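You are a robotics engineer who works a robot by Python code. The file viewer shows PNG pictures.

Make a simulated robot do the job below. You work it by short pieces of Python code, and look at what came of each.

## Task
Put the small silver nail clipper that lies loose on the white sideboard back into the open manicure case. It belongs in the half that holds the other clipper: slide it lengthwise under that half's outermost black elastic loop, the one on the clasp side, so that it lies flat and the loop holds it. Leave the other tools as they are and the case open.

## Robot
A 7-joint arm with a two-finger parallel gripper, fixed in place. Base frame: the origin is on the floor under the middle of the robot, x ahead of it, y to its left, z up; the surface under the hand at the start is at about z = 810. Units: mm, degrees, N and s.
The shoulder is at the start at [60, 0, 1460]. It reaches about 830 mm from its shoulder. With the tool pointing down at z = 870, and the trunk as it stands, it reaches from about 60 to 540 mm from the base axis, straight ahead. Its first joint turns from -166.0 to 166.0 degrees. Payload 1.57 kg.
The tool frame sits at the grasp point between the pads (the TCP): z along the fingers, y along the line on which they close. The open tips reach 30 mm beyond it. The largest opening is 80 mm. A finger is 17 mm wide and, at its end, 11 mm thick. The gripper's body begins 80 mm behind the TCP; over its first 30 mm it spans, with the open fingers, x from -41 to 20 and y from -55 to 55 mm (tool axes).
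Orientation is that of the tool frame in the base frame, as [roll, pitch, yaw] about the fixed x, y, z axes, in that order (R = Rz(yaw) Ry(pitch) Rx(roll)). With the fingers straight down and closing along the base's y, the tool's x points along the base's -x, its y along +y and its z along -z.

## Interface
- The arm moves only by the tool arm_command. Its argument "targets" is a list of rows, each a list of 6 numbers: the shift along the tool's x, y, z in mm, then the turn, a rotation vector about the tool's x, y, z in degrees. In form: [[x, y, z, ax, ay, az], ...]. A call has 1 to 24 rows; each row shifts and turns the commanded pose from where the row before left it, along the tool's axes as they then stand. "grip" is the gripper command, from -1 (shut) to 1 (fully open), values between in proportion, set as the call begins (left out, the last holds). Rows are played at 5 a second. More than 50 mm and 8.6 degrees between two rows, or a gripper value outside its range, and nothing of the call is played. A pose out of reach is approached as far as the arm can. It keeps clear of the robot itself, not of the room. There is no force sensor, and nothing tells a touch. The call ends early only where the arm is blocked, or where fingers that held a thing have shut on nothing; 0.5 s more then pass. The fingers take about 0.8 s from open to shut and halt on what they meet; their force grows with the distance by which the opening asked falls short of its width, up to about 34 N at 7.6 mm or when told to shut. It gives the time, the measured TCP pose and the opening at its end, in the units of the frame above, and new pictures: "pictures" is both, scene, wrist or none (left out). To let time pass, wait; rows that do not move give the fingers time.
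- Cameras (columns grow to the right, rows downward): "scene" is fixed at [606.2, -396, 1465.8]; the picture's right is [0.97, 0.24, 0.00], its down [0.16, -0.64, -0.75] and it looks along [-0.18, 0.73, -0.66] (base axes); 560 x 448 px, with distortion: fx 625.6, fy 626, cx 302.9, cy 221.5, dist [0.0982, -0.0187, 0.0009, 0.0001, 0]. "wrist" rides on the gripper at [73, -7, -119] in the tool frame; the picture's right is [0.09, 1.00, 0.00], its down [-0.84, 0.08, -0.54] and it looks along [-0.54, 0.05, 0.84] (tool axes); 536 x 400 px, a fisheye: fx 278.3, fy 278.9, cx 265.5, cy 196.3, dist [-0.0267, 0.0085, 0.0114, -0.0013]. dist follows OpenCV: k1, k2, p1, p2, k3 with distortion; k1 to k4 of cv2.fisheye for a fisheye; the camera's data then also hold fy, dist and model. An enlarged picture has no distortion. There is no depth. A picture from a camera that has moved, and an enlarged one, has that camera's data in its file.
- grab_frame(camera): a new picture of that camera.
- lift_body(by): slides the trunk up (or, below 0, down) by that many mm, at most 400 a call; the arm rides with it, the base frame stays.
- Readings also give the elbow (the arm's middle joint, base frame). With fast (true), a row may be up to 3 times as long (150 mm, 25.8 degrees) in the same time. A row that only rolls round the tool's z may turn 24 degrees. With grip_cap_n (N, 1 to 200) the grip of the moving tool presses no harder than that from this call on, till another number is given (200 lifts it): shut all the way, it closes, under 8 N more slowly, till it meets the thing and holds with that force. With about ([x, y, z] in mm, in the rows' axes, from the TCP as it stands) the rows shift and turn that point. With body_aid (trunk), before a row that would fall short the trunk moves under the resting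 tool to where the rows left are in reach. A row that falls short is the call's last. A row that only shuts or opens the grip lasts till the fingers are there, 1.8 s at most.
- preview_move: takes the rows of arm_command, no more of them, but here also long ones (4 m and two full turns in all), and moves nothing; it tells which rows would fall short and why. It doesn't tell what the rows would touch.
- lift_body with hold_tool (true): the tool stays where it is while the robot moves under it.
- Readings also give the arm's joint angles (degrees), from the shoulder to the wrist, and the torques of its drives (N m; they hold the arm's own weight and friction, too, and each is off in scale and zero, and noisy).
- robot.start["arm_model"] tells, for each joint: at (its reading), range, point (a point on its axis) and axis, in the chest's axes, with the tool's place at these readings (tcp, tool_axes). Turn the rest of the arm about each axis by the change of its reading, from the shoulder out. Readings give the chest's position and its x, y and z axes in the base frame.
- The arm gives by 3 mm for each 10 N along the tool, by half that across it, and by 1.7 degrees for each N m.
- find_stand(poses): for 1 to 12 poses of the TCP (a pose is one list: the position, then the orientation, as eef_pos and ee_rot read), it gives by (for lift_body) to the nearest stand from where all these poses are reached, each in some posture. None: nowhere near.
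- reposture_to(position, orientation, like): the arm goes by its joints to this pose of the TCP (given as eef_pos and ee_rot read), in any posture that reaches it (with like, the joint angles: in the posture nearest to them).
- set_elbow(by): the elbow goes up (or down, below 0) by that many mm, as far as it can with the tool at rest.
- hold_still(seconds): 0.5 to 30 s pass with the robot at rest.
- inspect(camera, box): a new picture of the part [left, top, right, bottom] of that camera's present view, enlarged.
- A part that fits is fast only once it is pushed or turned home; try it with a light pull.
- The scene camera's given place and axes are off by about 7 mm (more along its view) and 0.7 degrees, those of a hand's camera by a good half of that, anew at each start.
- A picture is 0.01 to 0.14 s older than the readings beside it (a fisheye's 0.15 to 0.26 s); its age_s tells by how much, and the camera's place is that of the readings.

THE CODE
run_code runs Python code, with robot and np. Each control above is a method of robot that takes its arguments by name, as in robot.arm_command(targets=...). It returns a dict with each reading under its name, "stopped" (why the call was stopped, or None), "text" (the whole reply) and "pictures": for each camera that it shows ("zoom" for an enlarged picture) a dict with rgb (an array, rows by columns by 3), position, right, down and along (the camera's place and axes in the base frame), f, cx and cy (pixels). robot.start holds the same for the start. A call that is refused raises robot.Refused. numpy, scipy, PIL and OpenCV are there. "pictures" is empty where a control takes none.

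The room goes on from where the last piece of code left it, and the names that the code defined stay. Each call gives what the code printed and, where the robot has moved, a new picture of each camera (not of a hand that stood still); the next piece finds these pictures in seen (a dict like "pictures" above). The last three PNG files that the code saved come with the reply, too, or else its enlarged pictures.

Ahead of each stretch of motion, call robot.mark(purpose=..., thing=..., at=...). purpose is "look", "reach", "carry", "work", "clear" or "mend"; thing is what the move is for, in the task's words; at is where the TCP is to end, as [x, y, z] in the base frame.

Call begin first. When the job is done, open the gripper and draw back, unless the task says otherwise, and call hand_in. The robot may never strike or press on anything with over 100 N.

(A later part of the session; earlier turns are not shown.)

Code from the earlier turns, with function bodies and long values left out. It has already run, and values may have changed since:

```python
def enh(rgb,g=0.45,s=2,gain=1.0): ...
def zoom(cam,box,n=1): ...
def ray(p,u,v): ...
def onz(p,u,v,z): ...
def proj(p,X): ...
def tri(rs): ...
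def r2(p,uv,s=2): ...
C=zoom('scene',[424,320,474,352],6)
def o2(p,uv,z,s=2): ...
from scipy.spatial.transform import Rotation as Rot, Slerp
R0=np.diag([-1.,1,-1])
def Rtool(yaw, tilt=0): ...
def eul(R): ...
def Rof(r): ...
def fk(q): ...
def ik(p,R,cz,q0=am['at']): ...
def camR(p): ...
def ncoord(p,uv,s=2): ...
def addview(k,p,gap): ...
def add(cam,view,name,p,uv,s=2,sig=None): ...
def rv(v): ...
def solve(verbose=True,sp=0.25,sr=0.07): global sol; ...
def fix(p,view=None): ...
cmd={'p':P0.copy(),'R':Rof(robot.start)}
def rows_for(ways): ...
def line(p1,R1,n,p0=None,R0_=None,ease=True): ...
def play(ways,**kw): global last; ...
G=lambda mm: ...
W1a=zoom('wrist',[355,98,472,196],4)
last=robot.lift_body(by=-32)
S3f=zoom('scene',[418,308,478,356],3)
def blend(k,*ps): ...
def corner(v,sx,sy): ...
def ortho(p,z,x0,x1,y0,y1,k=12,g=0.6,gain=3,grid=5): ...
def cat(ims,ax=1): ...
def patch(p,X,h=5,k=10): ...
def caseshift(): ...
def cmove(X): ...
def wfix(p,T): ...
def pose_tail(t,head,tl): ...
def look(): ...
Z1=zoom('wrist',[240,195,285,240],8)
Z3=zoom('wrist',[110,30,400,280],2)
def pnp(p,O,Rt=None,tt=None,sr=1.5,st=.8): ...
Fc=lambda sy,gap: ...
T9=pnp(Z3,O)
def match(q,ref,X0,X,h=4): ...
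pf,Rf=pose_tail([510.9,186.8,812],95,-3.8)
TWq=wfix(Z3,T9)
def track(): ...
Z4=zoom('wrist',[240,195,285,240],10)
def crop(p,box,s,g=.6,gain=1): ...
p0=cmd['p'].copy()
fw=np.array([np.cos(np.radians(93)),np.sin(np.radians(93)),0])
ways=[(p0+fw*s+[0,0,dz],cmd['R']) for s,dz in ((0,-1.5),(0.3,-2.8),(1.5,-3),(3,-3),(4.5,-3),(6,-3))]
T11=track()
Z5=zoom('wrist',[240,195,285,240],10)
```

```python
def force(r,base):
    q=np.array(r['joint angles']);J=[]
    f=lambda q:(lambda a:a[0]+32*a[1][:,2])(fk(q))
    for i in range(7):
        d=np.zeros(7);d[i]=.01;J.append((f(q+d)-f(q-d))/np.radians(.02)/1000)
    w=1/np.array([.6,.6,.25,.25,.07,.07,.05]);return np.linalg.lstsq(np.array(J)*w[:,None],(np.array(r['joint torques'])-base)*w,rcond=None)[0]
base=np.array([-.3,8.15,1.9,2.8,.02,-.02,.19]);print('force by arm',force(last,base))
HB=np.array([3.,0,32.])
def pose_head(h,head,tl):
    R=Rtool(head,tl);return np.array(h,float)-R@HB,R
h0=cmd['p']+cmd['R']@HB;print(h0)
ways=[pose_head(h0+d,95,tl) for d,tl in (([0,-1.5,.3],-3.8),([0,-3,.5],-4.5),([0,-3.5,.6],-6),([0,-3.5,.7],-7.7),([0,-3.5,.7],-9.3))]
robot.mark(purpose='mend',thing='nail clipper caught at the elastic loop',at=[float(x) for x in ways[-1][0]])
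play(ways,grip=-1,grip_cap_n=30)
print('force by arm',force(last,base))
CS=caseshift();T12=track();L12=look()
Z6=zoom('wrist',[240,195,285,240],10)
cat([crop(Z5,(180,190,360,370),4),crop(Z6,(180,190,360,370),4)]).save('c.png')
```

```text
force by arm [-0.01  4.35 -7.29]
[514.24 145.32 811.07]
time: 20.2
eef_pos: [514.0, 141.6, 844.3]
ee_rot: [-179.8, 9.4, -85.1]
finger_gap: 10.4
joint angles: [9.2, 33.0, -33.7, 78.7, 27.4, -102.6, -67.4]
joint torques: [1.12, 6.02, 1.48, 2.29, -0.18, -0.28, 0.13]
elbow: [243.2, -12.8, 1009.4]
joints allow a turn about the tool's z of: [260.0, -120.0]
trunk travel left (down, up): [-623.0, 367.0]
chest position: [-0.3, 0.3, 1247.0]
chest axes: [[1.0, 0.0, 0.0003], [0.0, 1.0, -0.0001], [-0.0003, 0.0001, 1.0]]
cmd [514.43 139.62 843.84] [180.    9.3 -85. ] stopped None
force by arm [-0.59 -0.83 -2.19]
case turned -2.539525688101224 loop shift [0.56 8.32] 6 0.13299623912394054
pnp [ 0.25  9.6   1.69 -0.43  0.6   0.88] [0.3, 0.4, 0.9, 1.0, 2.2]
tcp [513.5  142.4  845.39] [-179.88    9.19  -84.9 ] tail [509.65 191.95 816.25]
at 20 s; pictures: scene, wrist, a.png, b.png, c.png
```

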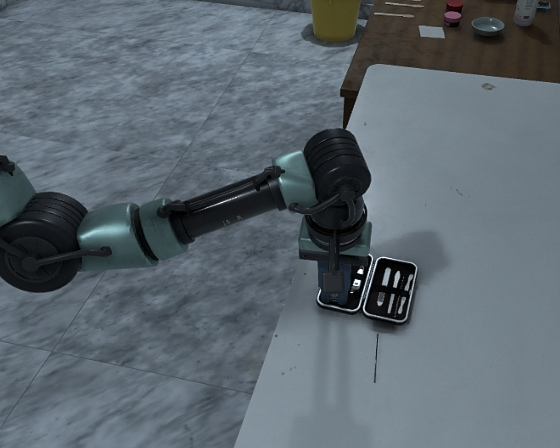

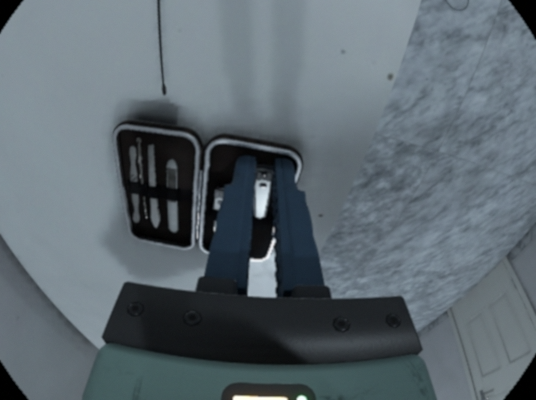

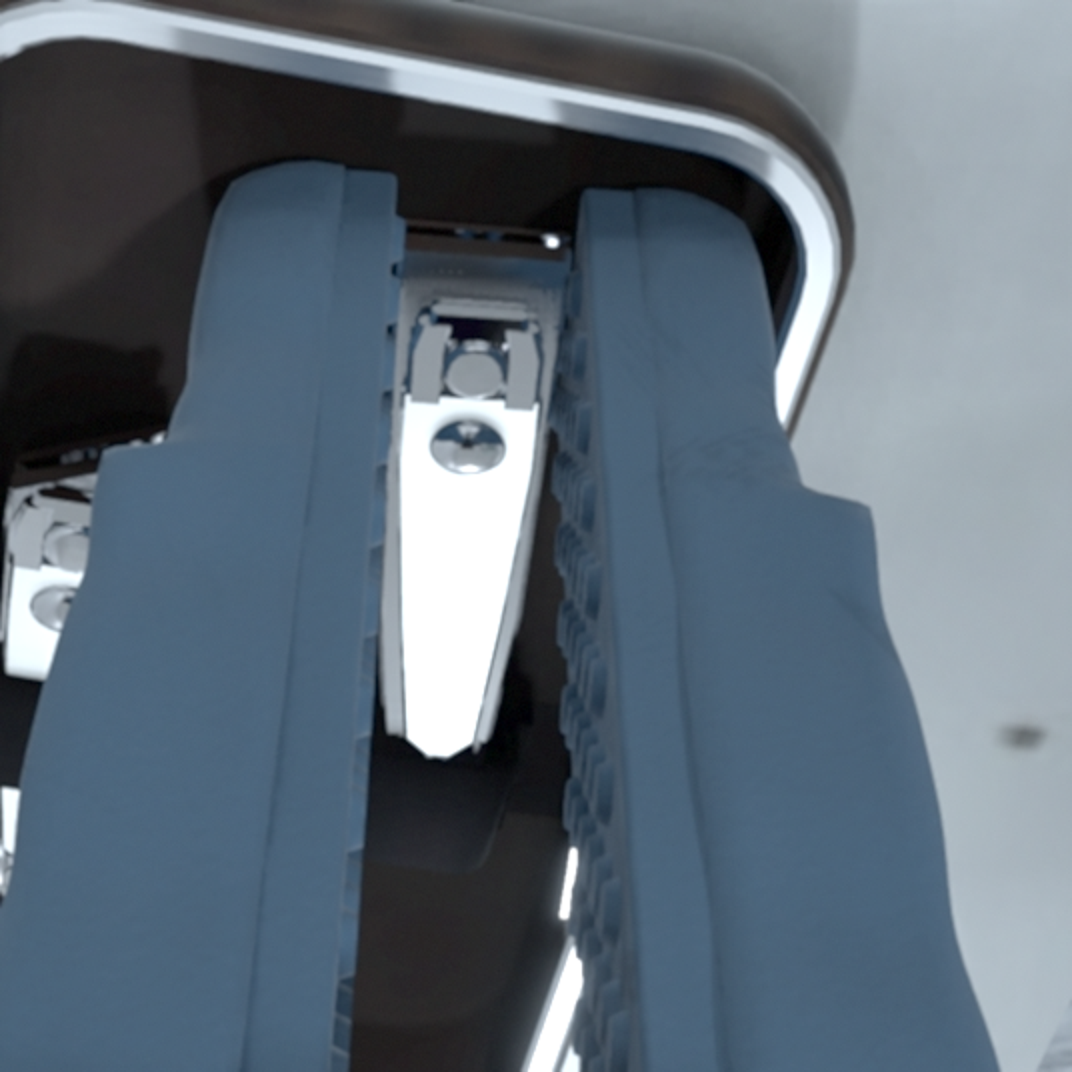

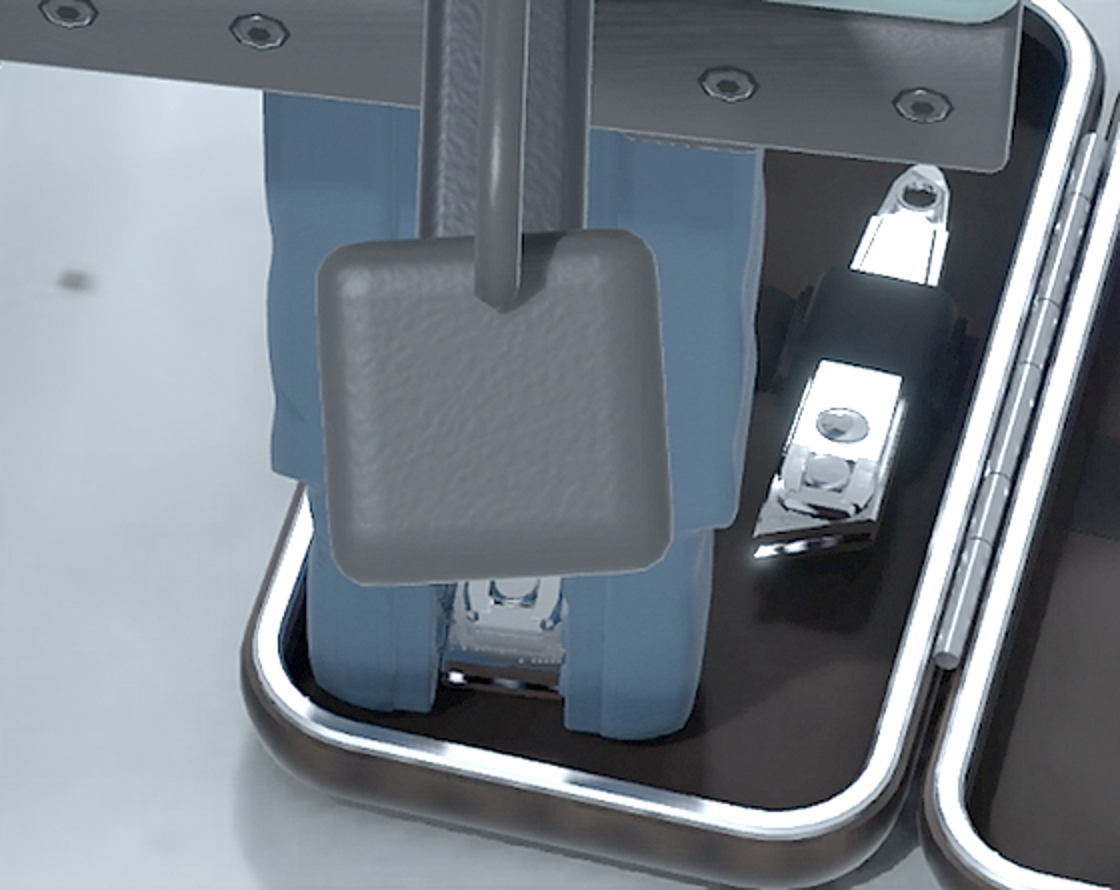

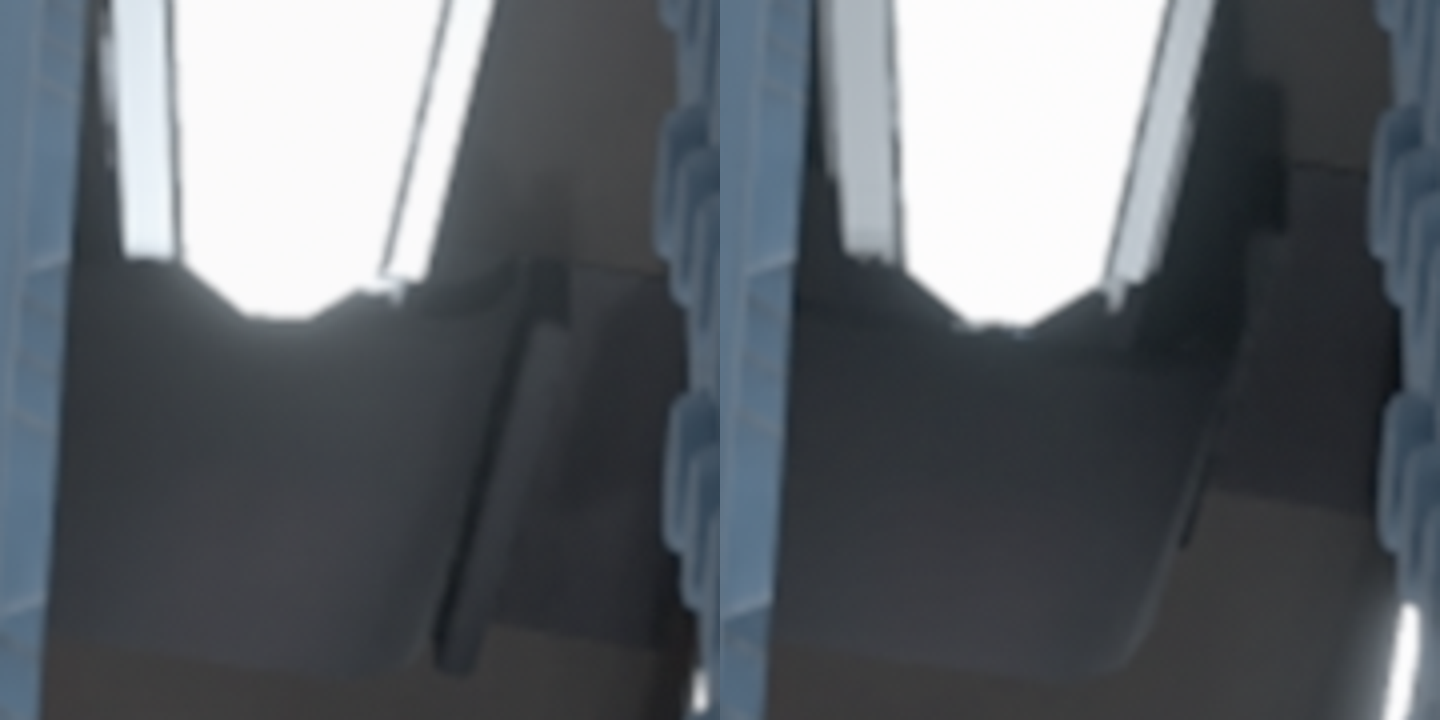

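```python
h0=cmd['p']+cmd['R']@HB
ways=[pose_head(h0+d,95,tl) for d,tl in (([0,1.5,.7],-9.3),([0,3.2,1],-9.3),([-.1,4.9,1.1],-9.3),([-.2,6.5,1.1],-9.3))]
robot.mark(purpose='work',thing='small silver nail clipper under the outermost elastic loop',at=[float(x) for x in ways[-1][0]])
play(ways)
print('force by arm',force(last,base))
CS=caseshift();T13=track();L13=look()
Z7=zoom('wrist',[240,195,285,240],10)
cat([crop(Z6,(180,190,360,370),4),crop(Z7,(180,190,360,370),4)]).save('c.png')
```

```text
time: 21.2
eef_pos: [514.7, 146.5, 844.6]
ee_rot: [-180.0, 9.1, -85.3]
finger_gap: 10.4
joint angles: [8.3, 33.6, -33.8, 77.8, 27.3, -102.4, -66.6]
joint torques: [-2.07, 5.31, 0.07, 2.17, 0.6, 0.22, 0.19]
elbow: [248.8, -10.6, 1011.0]
joints allow a turn about the tool's z of: [260.0, -120.0]
trunk travel left (down, up): [-623.0, 367.0]
chest position: [-0.5, -0.1, 1247.0]
chest axes: [[1.0, 0.0, 0.0006], [0.0, 1.0, 0.0003], [-0.0006, -0.0003, 1.0]]
cmd [514.23 146.12 844.94] [180.    9.3 -85. ] stopped None
force by arm [-0.43  3.54 -5.18]
case turned -2.833576697858234 loop shift [ 1.67 11.97] 6 0.1374163759380238
pnp [-0.09 -0.22 -0.66 -0.34 -1.75  0.19] [0.2, 0.2, 0.1, 0.4, 0.2]
tcp [514.31 144.53 845.07] [-179.99    9.34  -85.01] tail [510.49 194.16 816.06]
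at 21 s; pictures: scene, wrist, a.png, b.png, c.png
```

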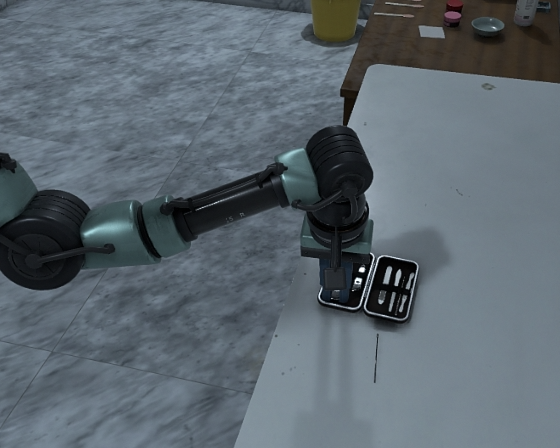

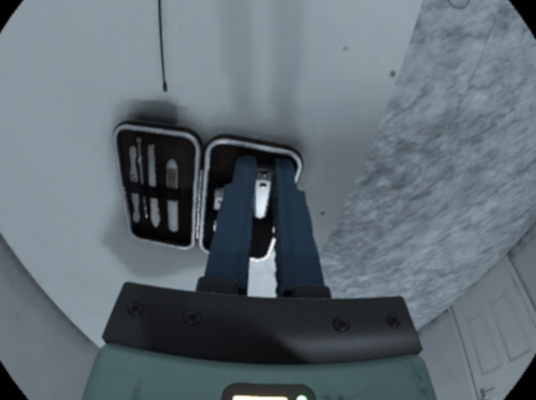

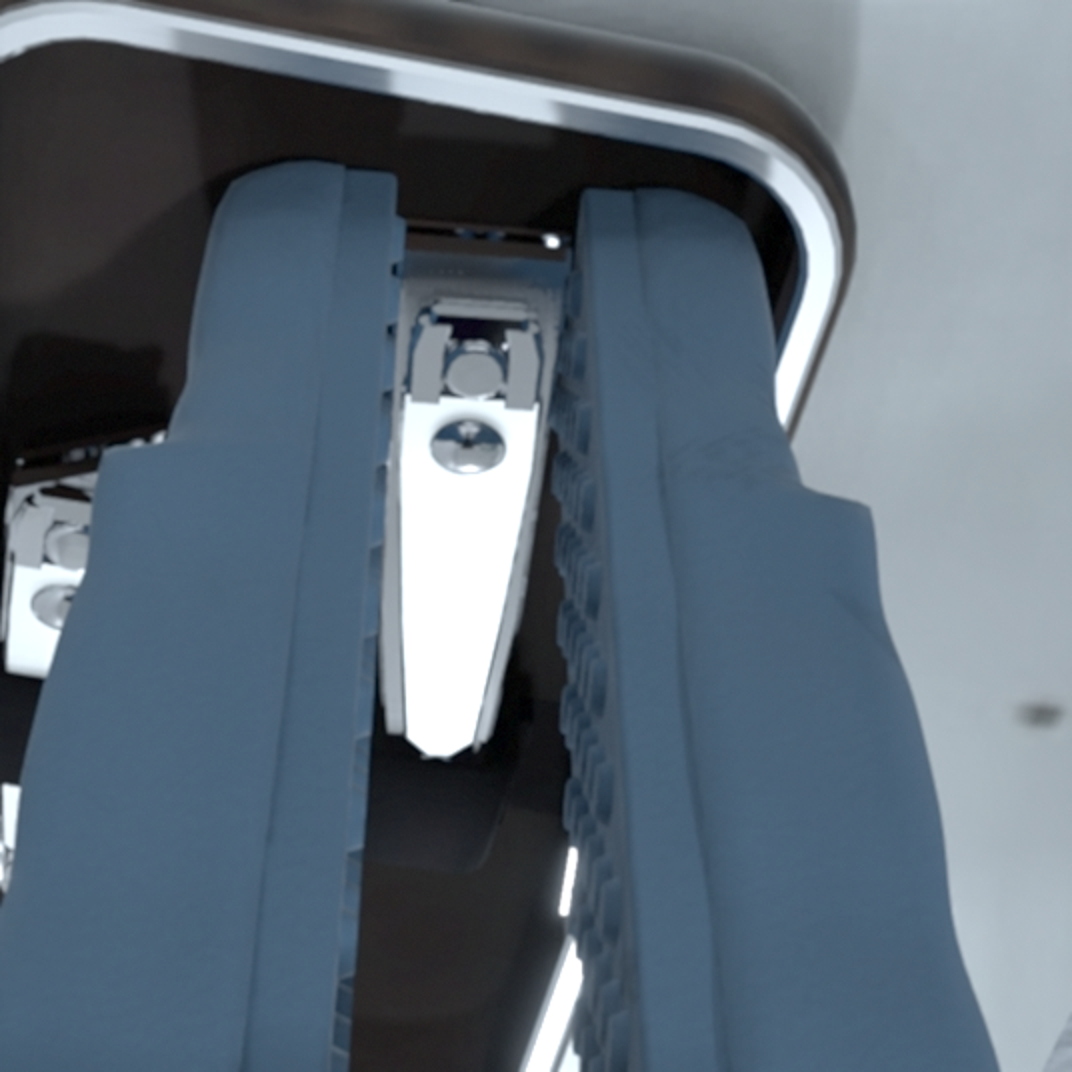

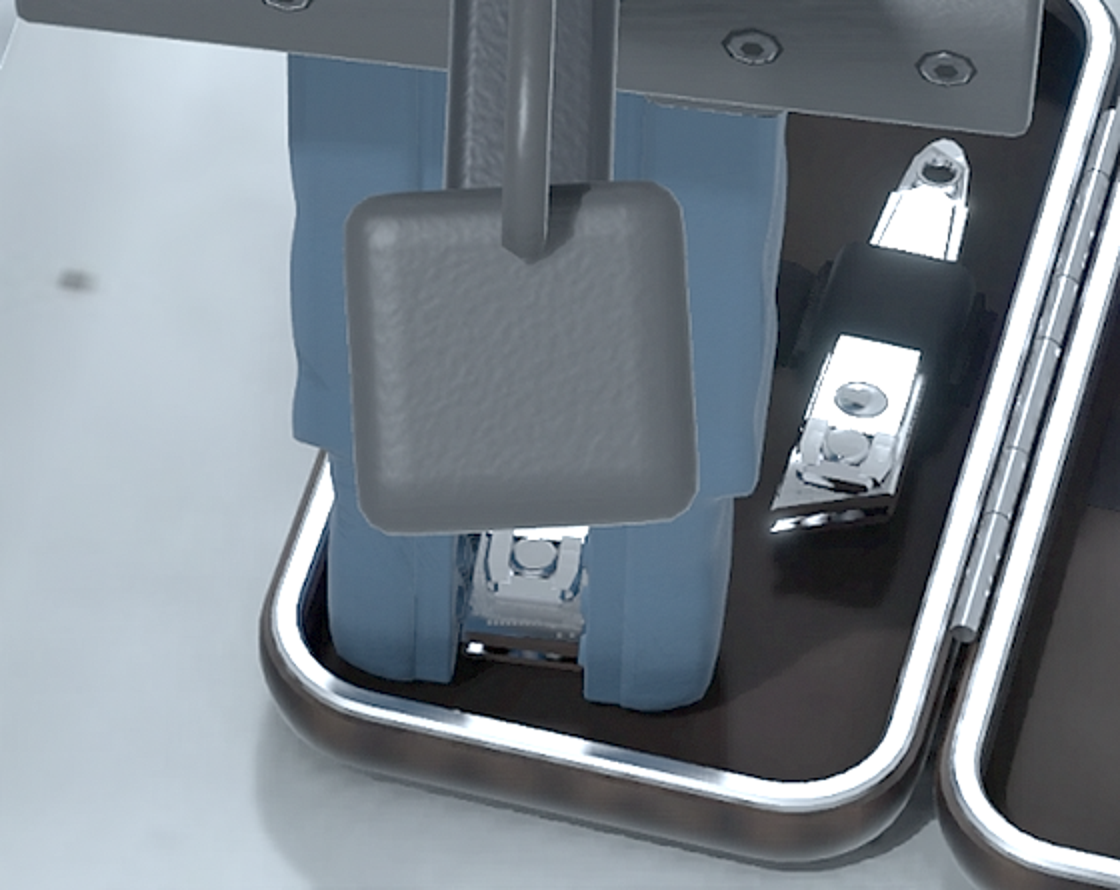

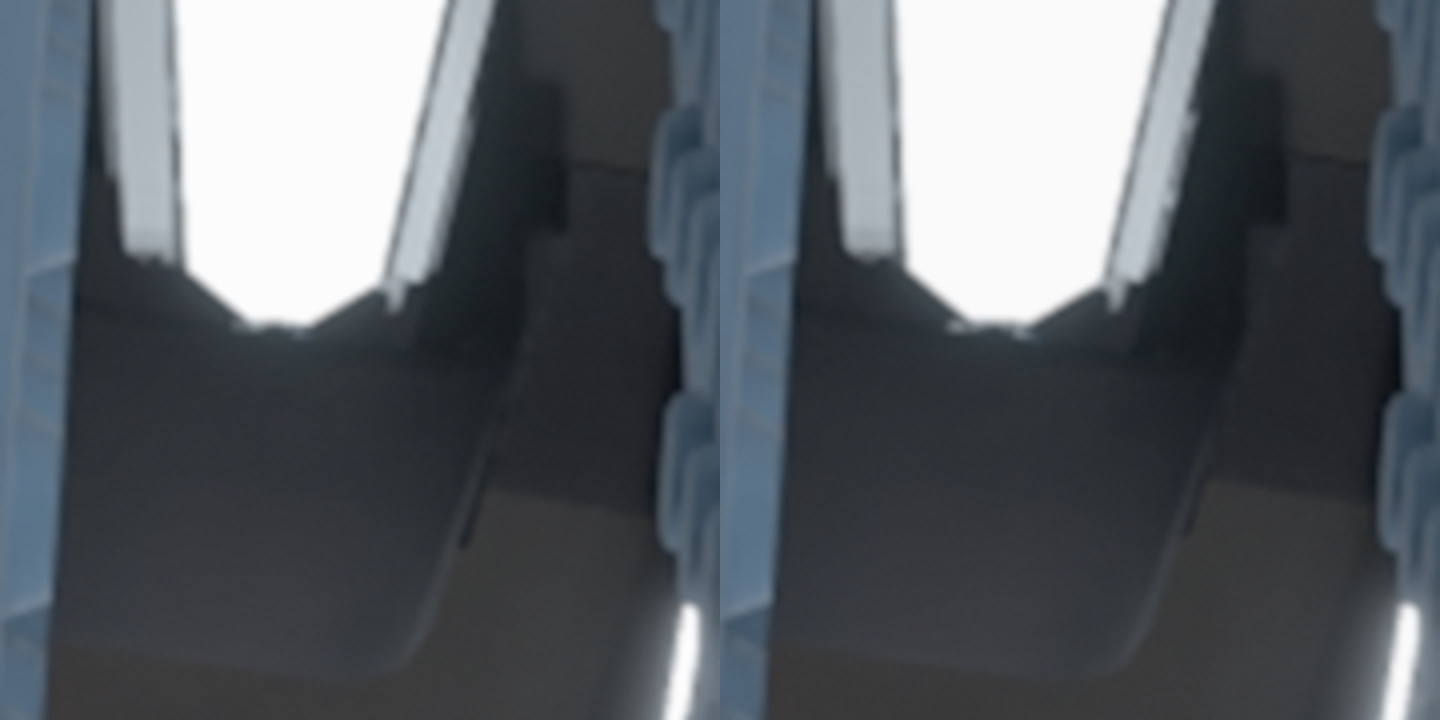

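```python
h0=cmd['p']+cmd['R']@HB
ways=[pose_head(h0+d,95,tl) for d,tl in (([0,-.7,1.2],-9.2),([0,-.9,2.3],-9.1),([0,-.9,3.0],-9.0))]
play(ways)
def check(prev):
    global CS,T,L,Z
    print('force by arm',force(last,base))
    CS=caseshift();T=track();L=look()
    Z=zoom('wrist',[240,195,285,240],10)
    cat([crop(prev,(180,170,360,370),4,.6,1.5),crop(Z,(180,170,360,370),4,.6,1.5)]).save('c.png')
check(Z7)
```

```text
time: 22.3
eef_pos: [513.6, 147.4, 844.9]
ee_rot: [-180.0, 8.7, -85.1]
finger_gap: 10.4
joint angles: [8.3, 33.5, -34.0, 78.3, 27.0, -102.8, -66.4]
joint torques: [0.49, 7.83, 2.23, 3.06, 0.37, -0.07, 0.08]
elbow: [248.0, -10.6, 1009.7]
joints allow a turn about the tool's z of: [260.0, -120.0]
trunk travel left (down, up): [-623.0, 367.0]
chest position: [-0.1, 0.2, 1246.9]
chest axes: [[1.0, 0.0, 0.0001], [0.0, 1.0, -0.0001], [-0.0001, 0.0001, 1.0]]
cmd [514.22 145.39 847.95] [180.   9. -85.] stopped None
force by arm [-0.77  0.74  1.29]
case turned -2.868309475326377 loop shift [ 0.17 12.64] 6 0.1764365141349984
pnp [-0.78 -3.11 -0.28 -1.33 -0.82  0.15] [0.4, 0.3, 0.5, 0.4, 2.7]
tcp [512.49 146.85 845.03] [179.93   9.12 -84.94] tail [508.57 196.35 815.83]
at 22 s; pictures: scene, wrist, a.png, b.png, c.png
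```

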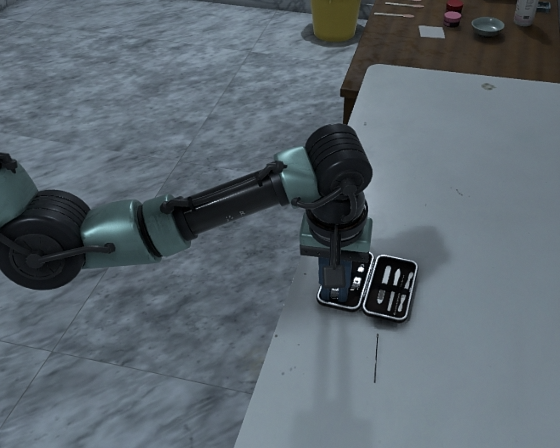

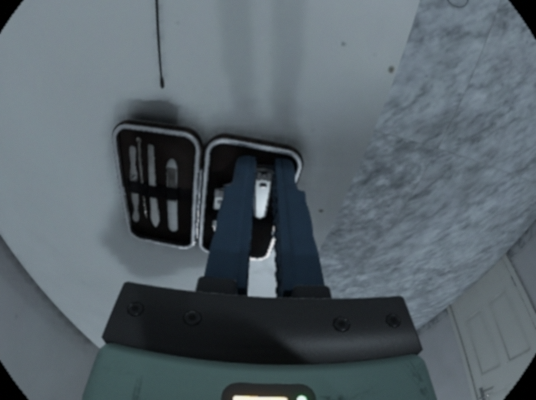

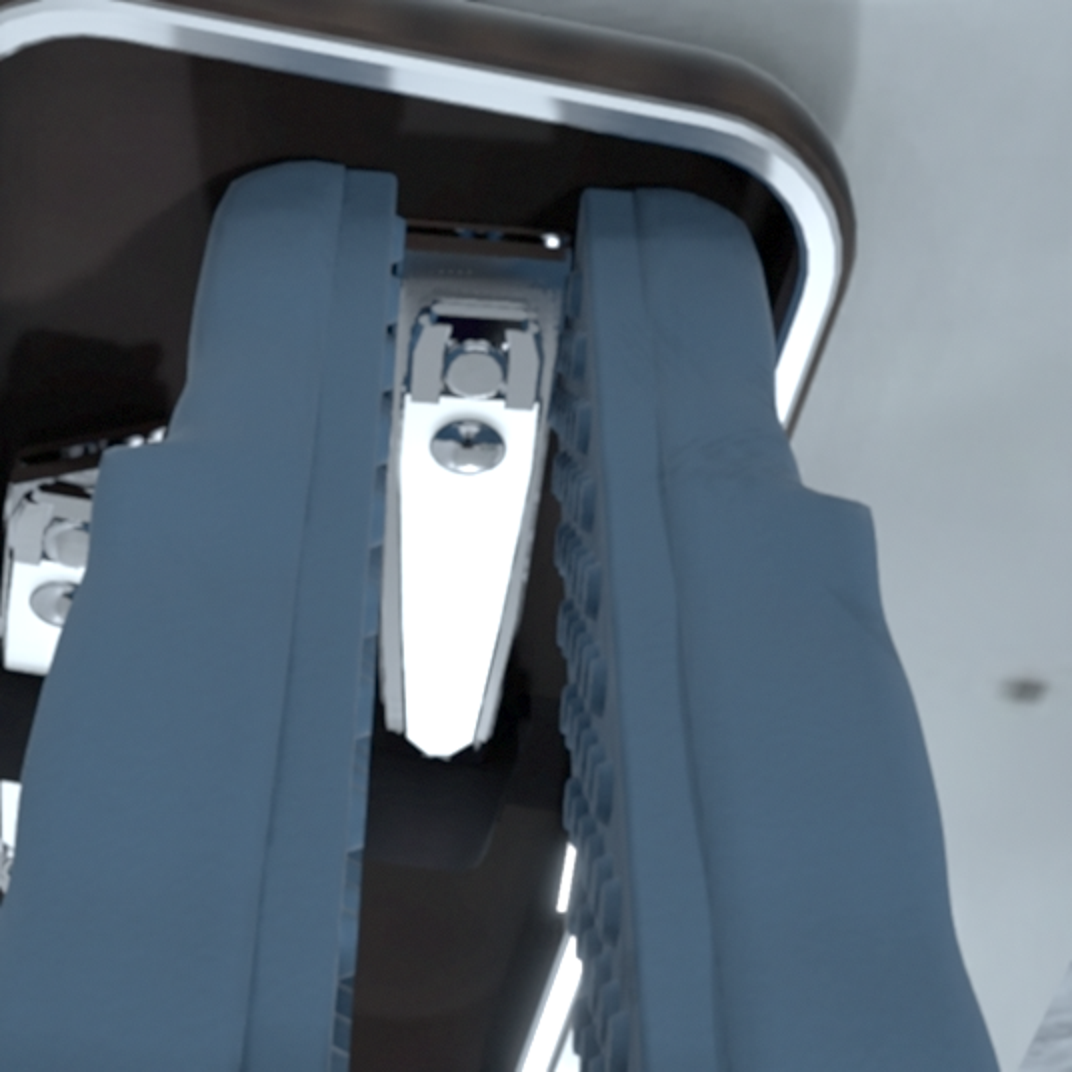

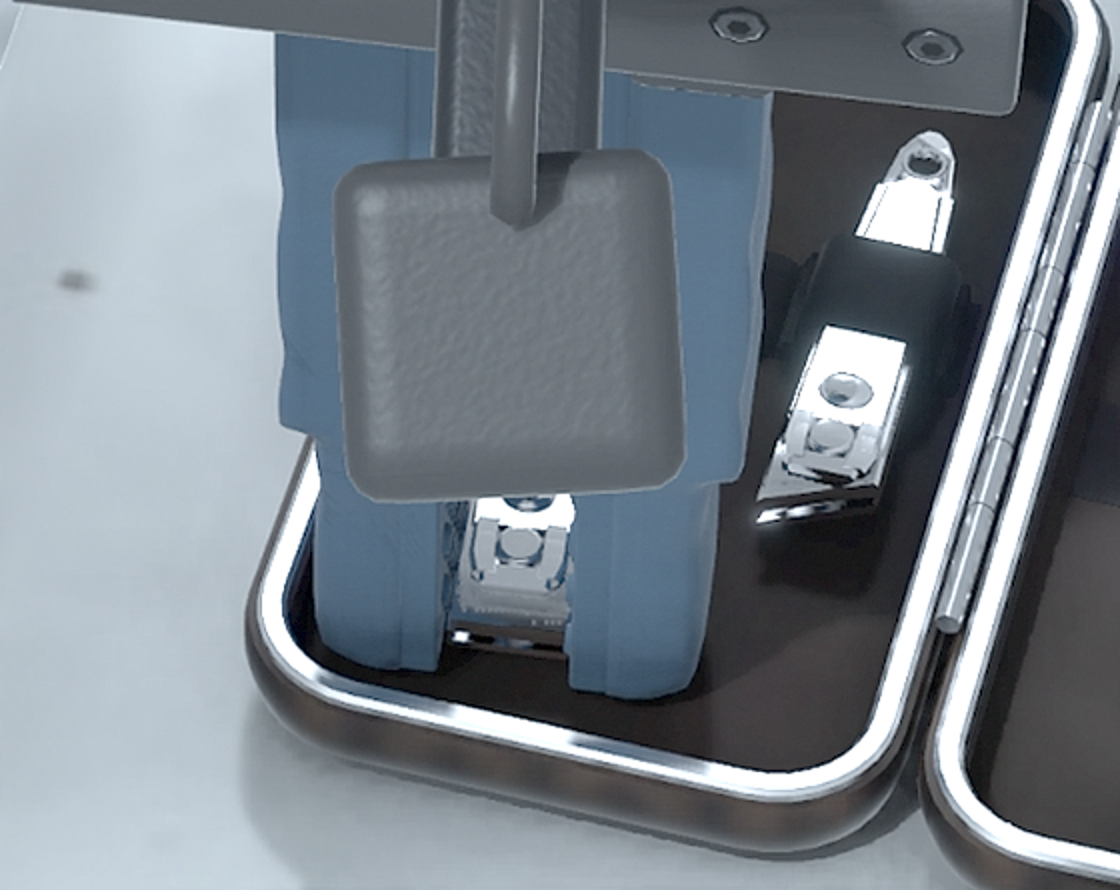

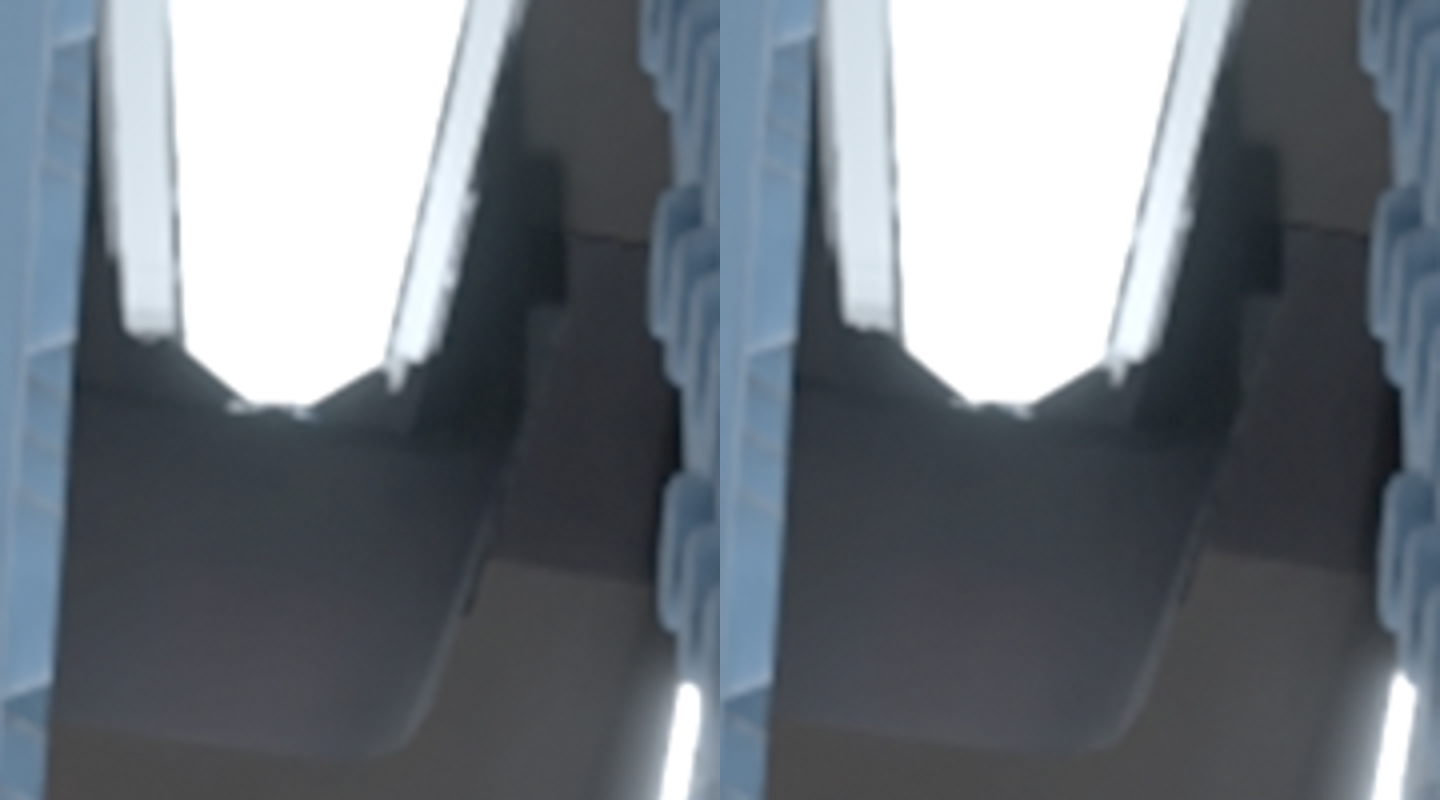

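```python
h0=cmd['p']+cmd['R']@HB
ways=[pose_head(h0+d,95,tl) for d,tl in (([0,0,.9],-8.8),([0,1.2,1.1],-8.6),([0,2.6,1.1],-8.5),([0,4,1.1],-8.4))]
play(ways);check(Z)
```

```text
time: 23.4
eef_pos: [513.0, 149.2, 847.8]
ee_rot: [180.0, 8.3, -85.1]
finger_gap: 10.4
joint angles: [8.0, 33.7, -34.1, 78.6, 26.9, -103.3, -65.8]
joint torques: [-0.81, 8.55, 1.7, 2.94, 0.28, 0.02, 0.21]
elbow: [249.3, -8.2, 1012.0]
joints allow a turn about the tool's z of: [260.0, -120.0]
trunk travel left (down, up): [-623.0, 367.0]
chest position: [0.0, 0.2, 1247.0]
chest axes: [[1.0, 0.0, -0.0001], [0.0, 1.0, 0.0], [0.0001, 0.0, 1.0]]
cmd [514.19 149.72 849.07] [180.    8.4 -85. ] stopped None
force by arm [-0.35  0.92  0.44]
case turned -3.4469578585253906 loop shift [-0.38 14.19] 6 1.1312043243048606
pnp [-0.16 -0.12 -0.43 -0.56 -1.71  0.2 ] [0.1, 0.1, 0.5, 0.4, 0.3]
tcp [512.61 148.11 848.16] [-179.97    8.5   -84.99] tail [508.81 197.3  818.43]
at 23 s; pictures: scene, wrist, a.png, b.png, c.png
```

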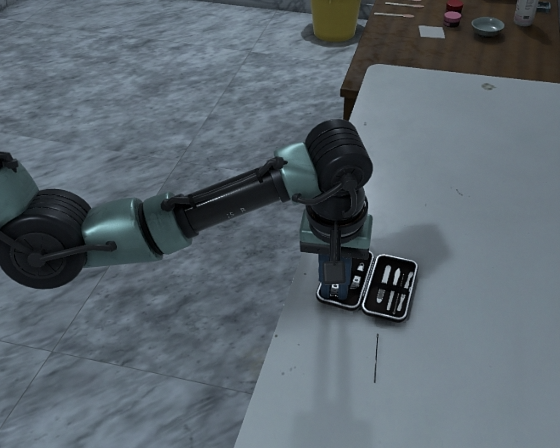

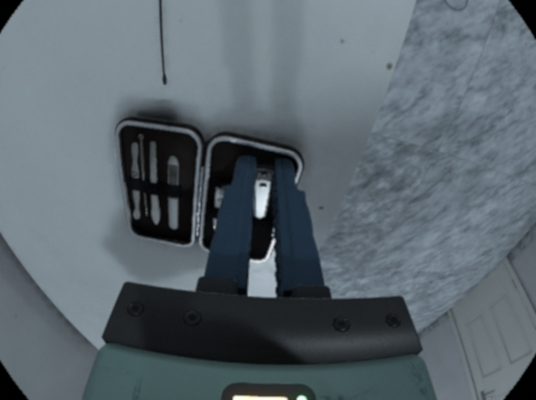

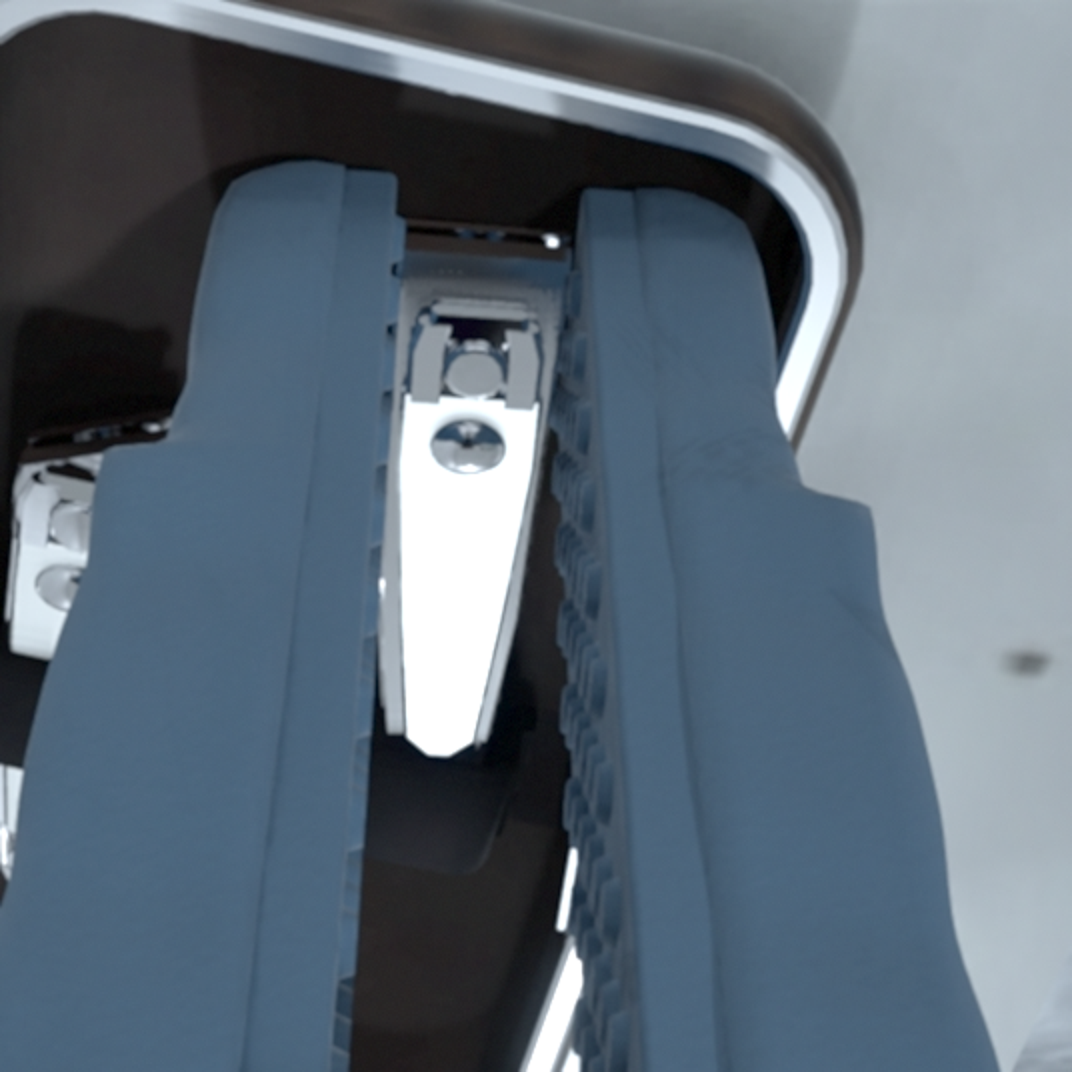

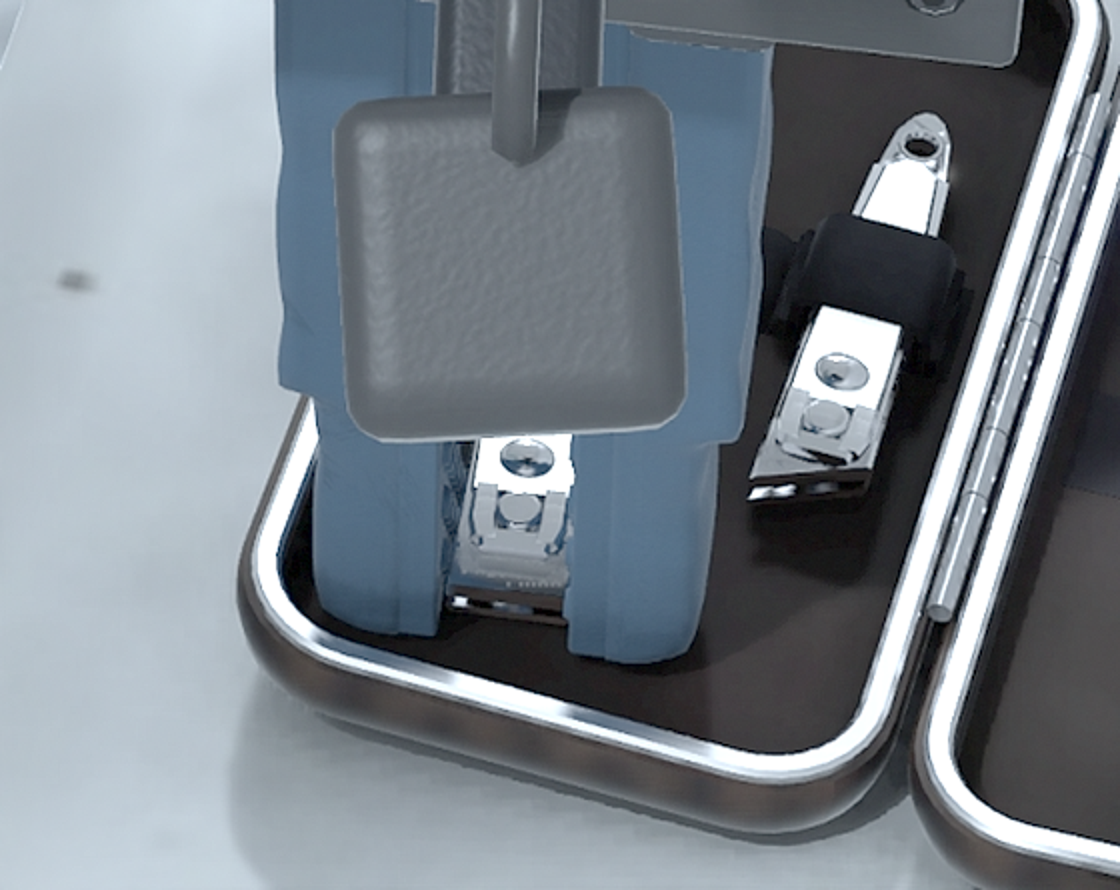

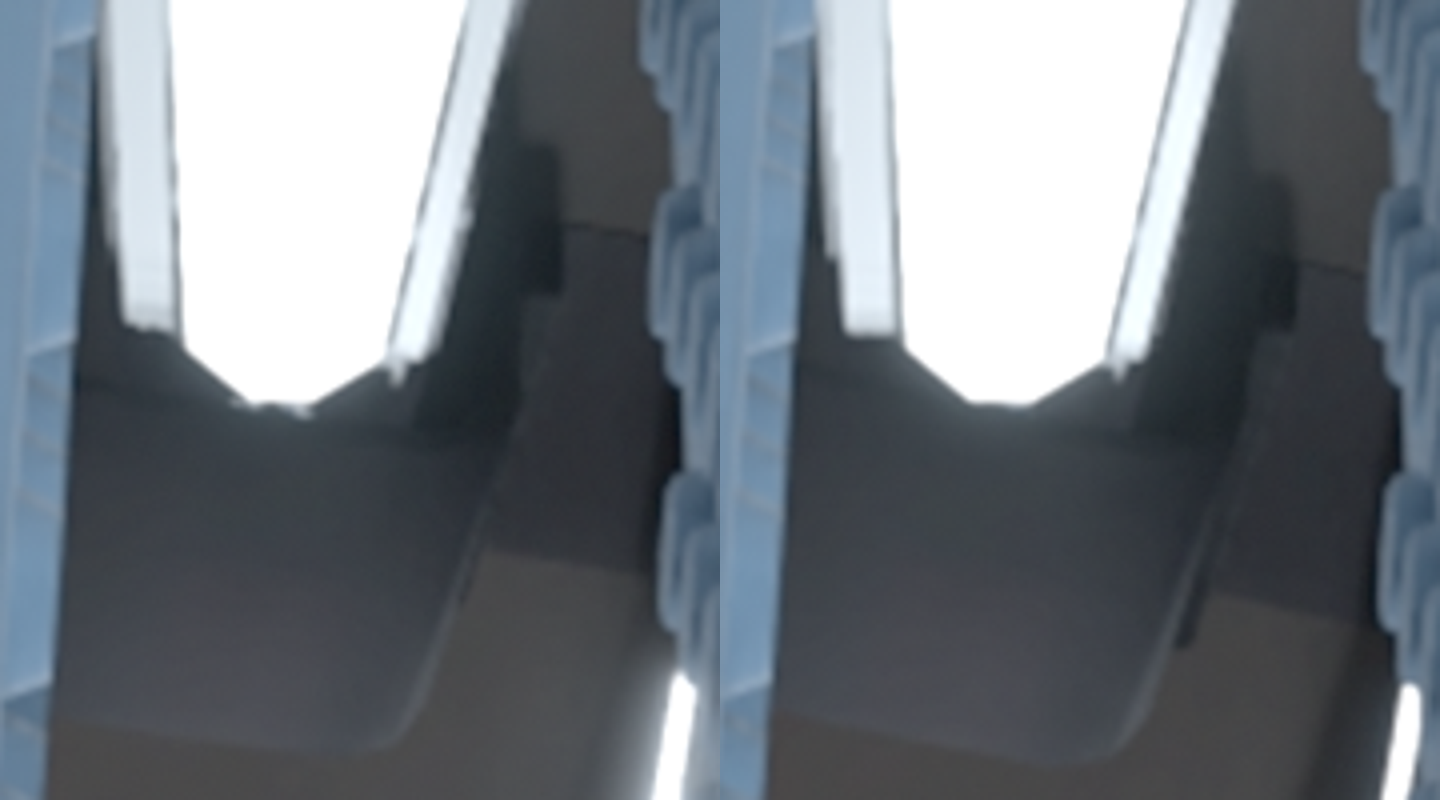

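```python
print(Z['f'],Z['cx'],Z['cy'])
def cpx(u,v,y0=190): return (180+(u+.5)/4-.5,y0+(v+.5)/4-.5)
for nm,p,Tt,rot,pts in [('11',Z5,T11,-2.65,{'lever':((280,320),816.3),'leafL':((125,257),815.3),'leafR':((428,280),815.3),'ribtop_in':((532,320),815),'ribtop_out':((570,328),815),'ribfar':((452,676),815),'strapnear':((620,268),812.9),'strapfar':((560,633),812.9)}),
                     ('9',Z1,T9,-2.2,{'lever':((268,261),816.7),'leafL':((120,200),815.7),'leafR':((420,225),815.7),'ribfar':((432,597),815),'strapfar':((560,566),812.9)}),
                     ('13',Z7,T13,-2.83,{'lever':((280,324),820.5),'ribtop_out':((566,226),815),'strapnear':((620,161),812.9),'strapfar':((560,490),812.9)})]:
    q=wfix(p,Tt);Rr=rv([0,0,-np.radians(rot+.7)]);o=None
    for k,(uv,z) in pts.items():
        X=Rr@onz(q,*cpx(*uv),z);o=X if o is None else o;print(nm,k,X-o)
```

```text
1999.5 289.4 114.0
11 lever [0. 0. 0.]
11 leafL [ 3.94 -0.35 -1.  ]
11 leafR [-3.43 -1.17 -1.  ]
11 ribtop_in [-6.24 -0.21 -1.3 ]
11 ribtop_out [-7.21 -0.15 -1.3 ]
11 ribfar [-6.73 11.77 -1.3 ]
11 strapnear [-8.4  -0.57 -3.4 ]
11 strapfar [-9.52 11.63 -3.4 ]
9 lever [0. 0. 0.]
9 leafL [ 3.84 -0.24 -1.  ]
9 leafR [-3.57 -1.23 -1.  ]
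9 ribfar [-6.76 10.88 -1.7 ]
9 strapfar [-10.16  10.79  -3.8 ]
13 lever [0. 0. 0.]
13 ribtop_out [-7.25  0.59 -5.5 ]
13 strapnear [-8.53  0.09 -7.6 ]
13 strapfar [-9.68 12.28 -7.6 ]
at 23 s; pictures: none, as the robot has not moved
```

```python
def Rr3(head,tl,roll): return Rot.from_euler('z',head,degrees=True).as_matrix()@Rot.from_euler('x',roll,degrees=True).as_matrix()@Rot.from_euler('y',tl,degrees=True).as_matrix()@R0
HB=np.array([5.,0,31.5])
def pose_head(h,head,tl,roll=0):
    R=Rr3(head,tl,roll);return np.array(h,float)-R@HB,R
h0=cmd['p']+cmd['R']@HB;print(h0)
seq=[([-.3,-.5,-2.2],95,-9.2,1),([-.5,-.7,-4.0],95,-10,2),([-.5,-.5,-4.3],95,-10.3,2),
     ([-.5,0,-4.3],93,-10.3,2),([-.5,.4,-4.3],91,-10.3,2),([-.5,.5,-4.3],91,-10.3,-2),
     ([-.5,.8,-4.3],93.5,-10.3,-2),([-.5,1.1,-4.3],96,-10.3,-2),([-.5,1.2,-4.3],96,-10.3,2),
     ([-.5,1.5,-4.3],93.7,-10.3,2),([-.5,1.8,-4.3],91.5,-10.3,2),([-.5,1.9,-4.3],91.5,-10.3,-2),([-.5,2.2,-4.3],94,-10.3,-2),([-.5,2.2,-4.3],94,-10.3,0)]
ways=[pose_head(h0+d,*a) for d,*a in seq]
robot.mark(purpose='mend',thing='nail clipper caught at the elastic loop',at=[float(x) for x in ways[-1][0]])
play(ways);check(Z7)
```

```text
[514.22 149.38 817.17]
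time: 26.5
eef_pos: [512.8, 151.1, 845.1]
ee_rot: [179.8, 10.5, -86.0]
finger_gap: 10.4
joint angles: [7.9, 33.2, -33.0, 78.0, 28.1, -102.1, -65.8]
joint torques: [-0.66, 6.45, 1.39, 2.39, 0.0, 0.09, 0.13]
elbow: [246.8, -8.3, 1007.0]
joints allow a turn about the tool's z of: [260.0, -120.0]
trunk travel left (down, up): [-623.0, 367.0]
chest position: [-0.4, 0.1, 1247.0]
chest axes: [[1.0, 0.0, 0.0004], [0.0, 1.0, 0.0001], [-0.0004, -0.0001, 1.0]]
cmd [513.77 150.87 844.76] [180.   10.3 -86. ] stopped None
force by arm [ 0.32  0.73 -2.75]
case turned -4.156919969091656 loop shift [ 0.22 16.32] 6 0.21551478745642072
pnp [12.94  1.67  4.86 -0.36  0.27 -0.13] [3.0, 1.2, 0.7, 4.3, 4.9]
tcp [512.64 151.64 845.11] [-179.49   10.54  -86.26] tail [510.18 201.95 817.16]
at 26 s; pictures: scene, wrist, a.png, b.png, c.png
```

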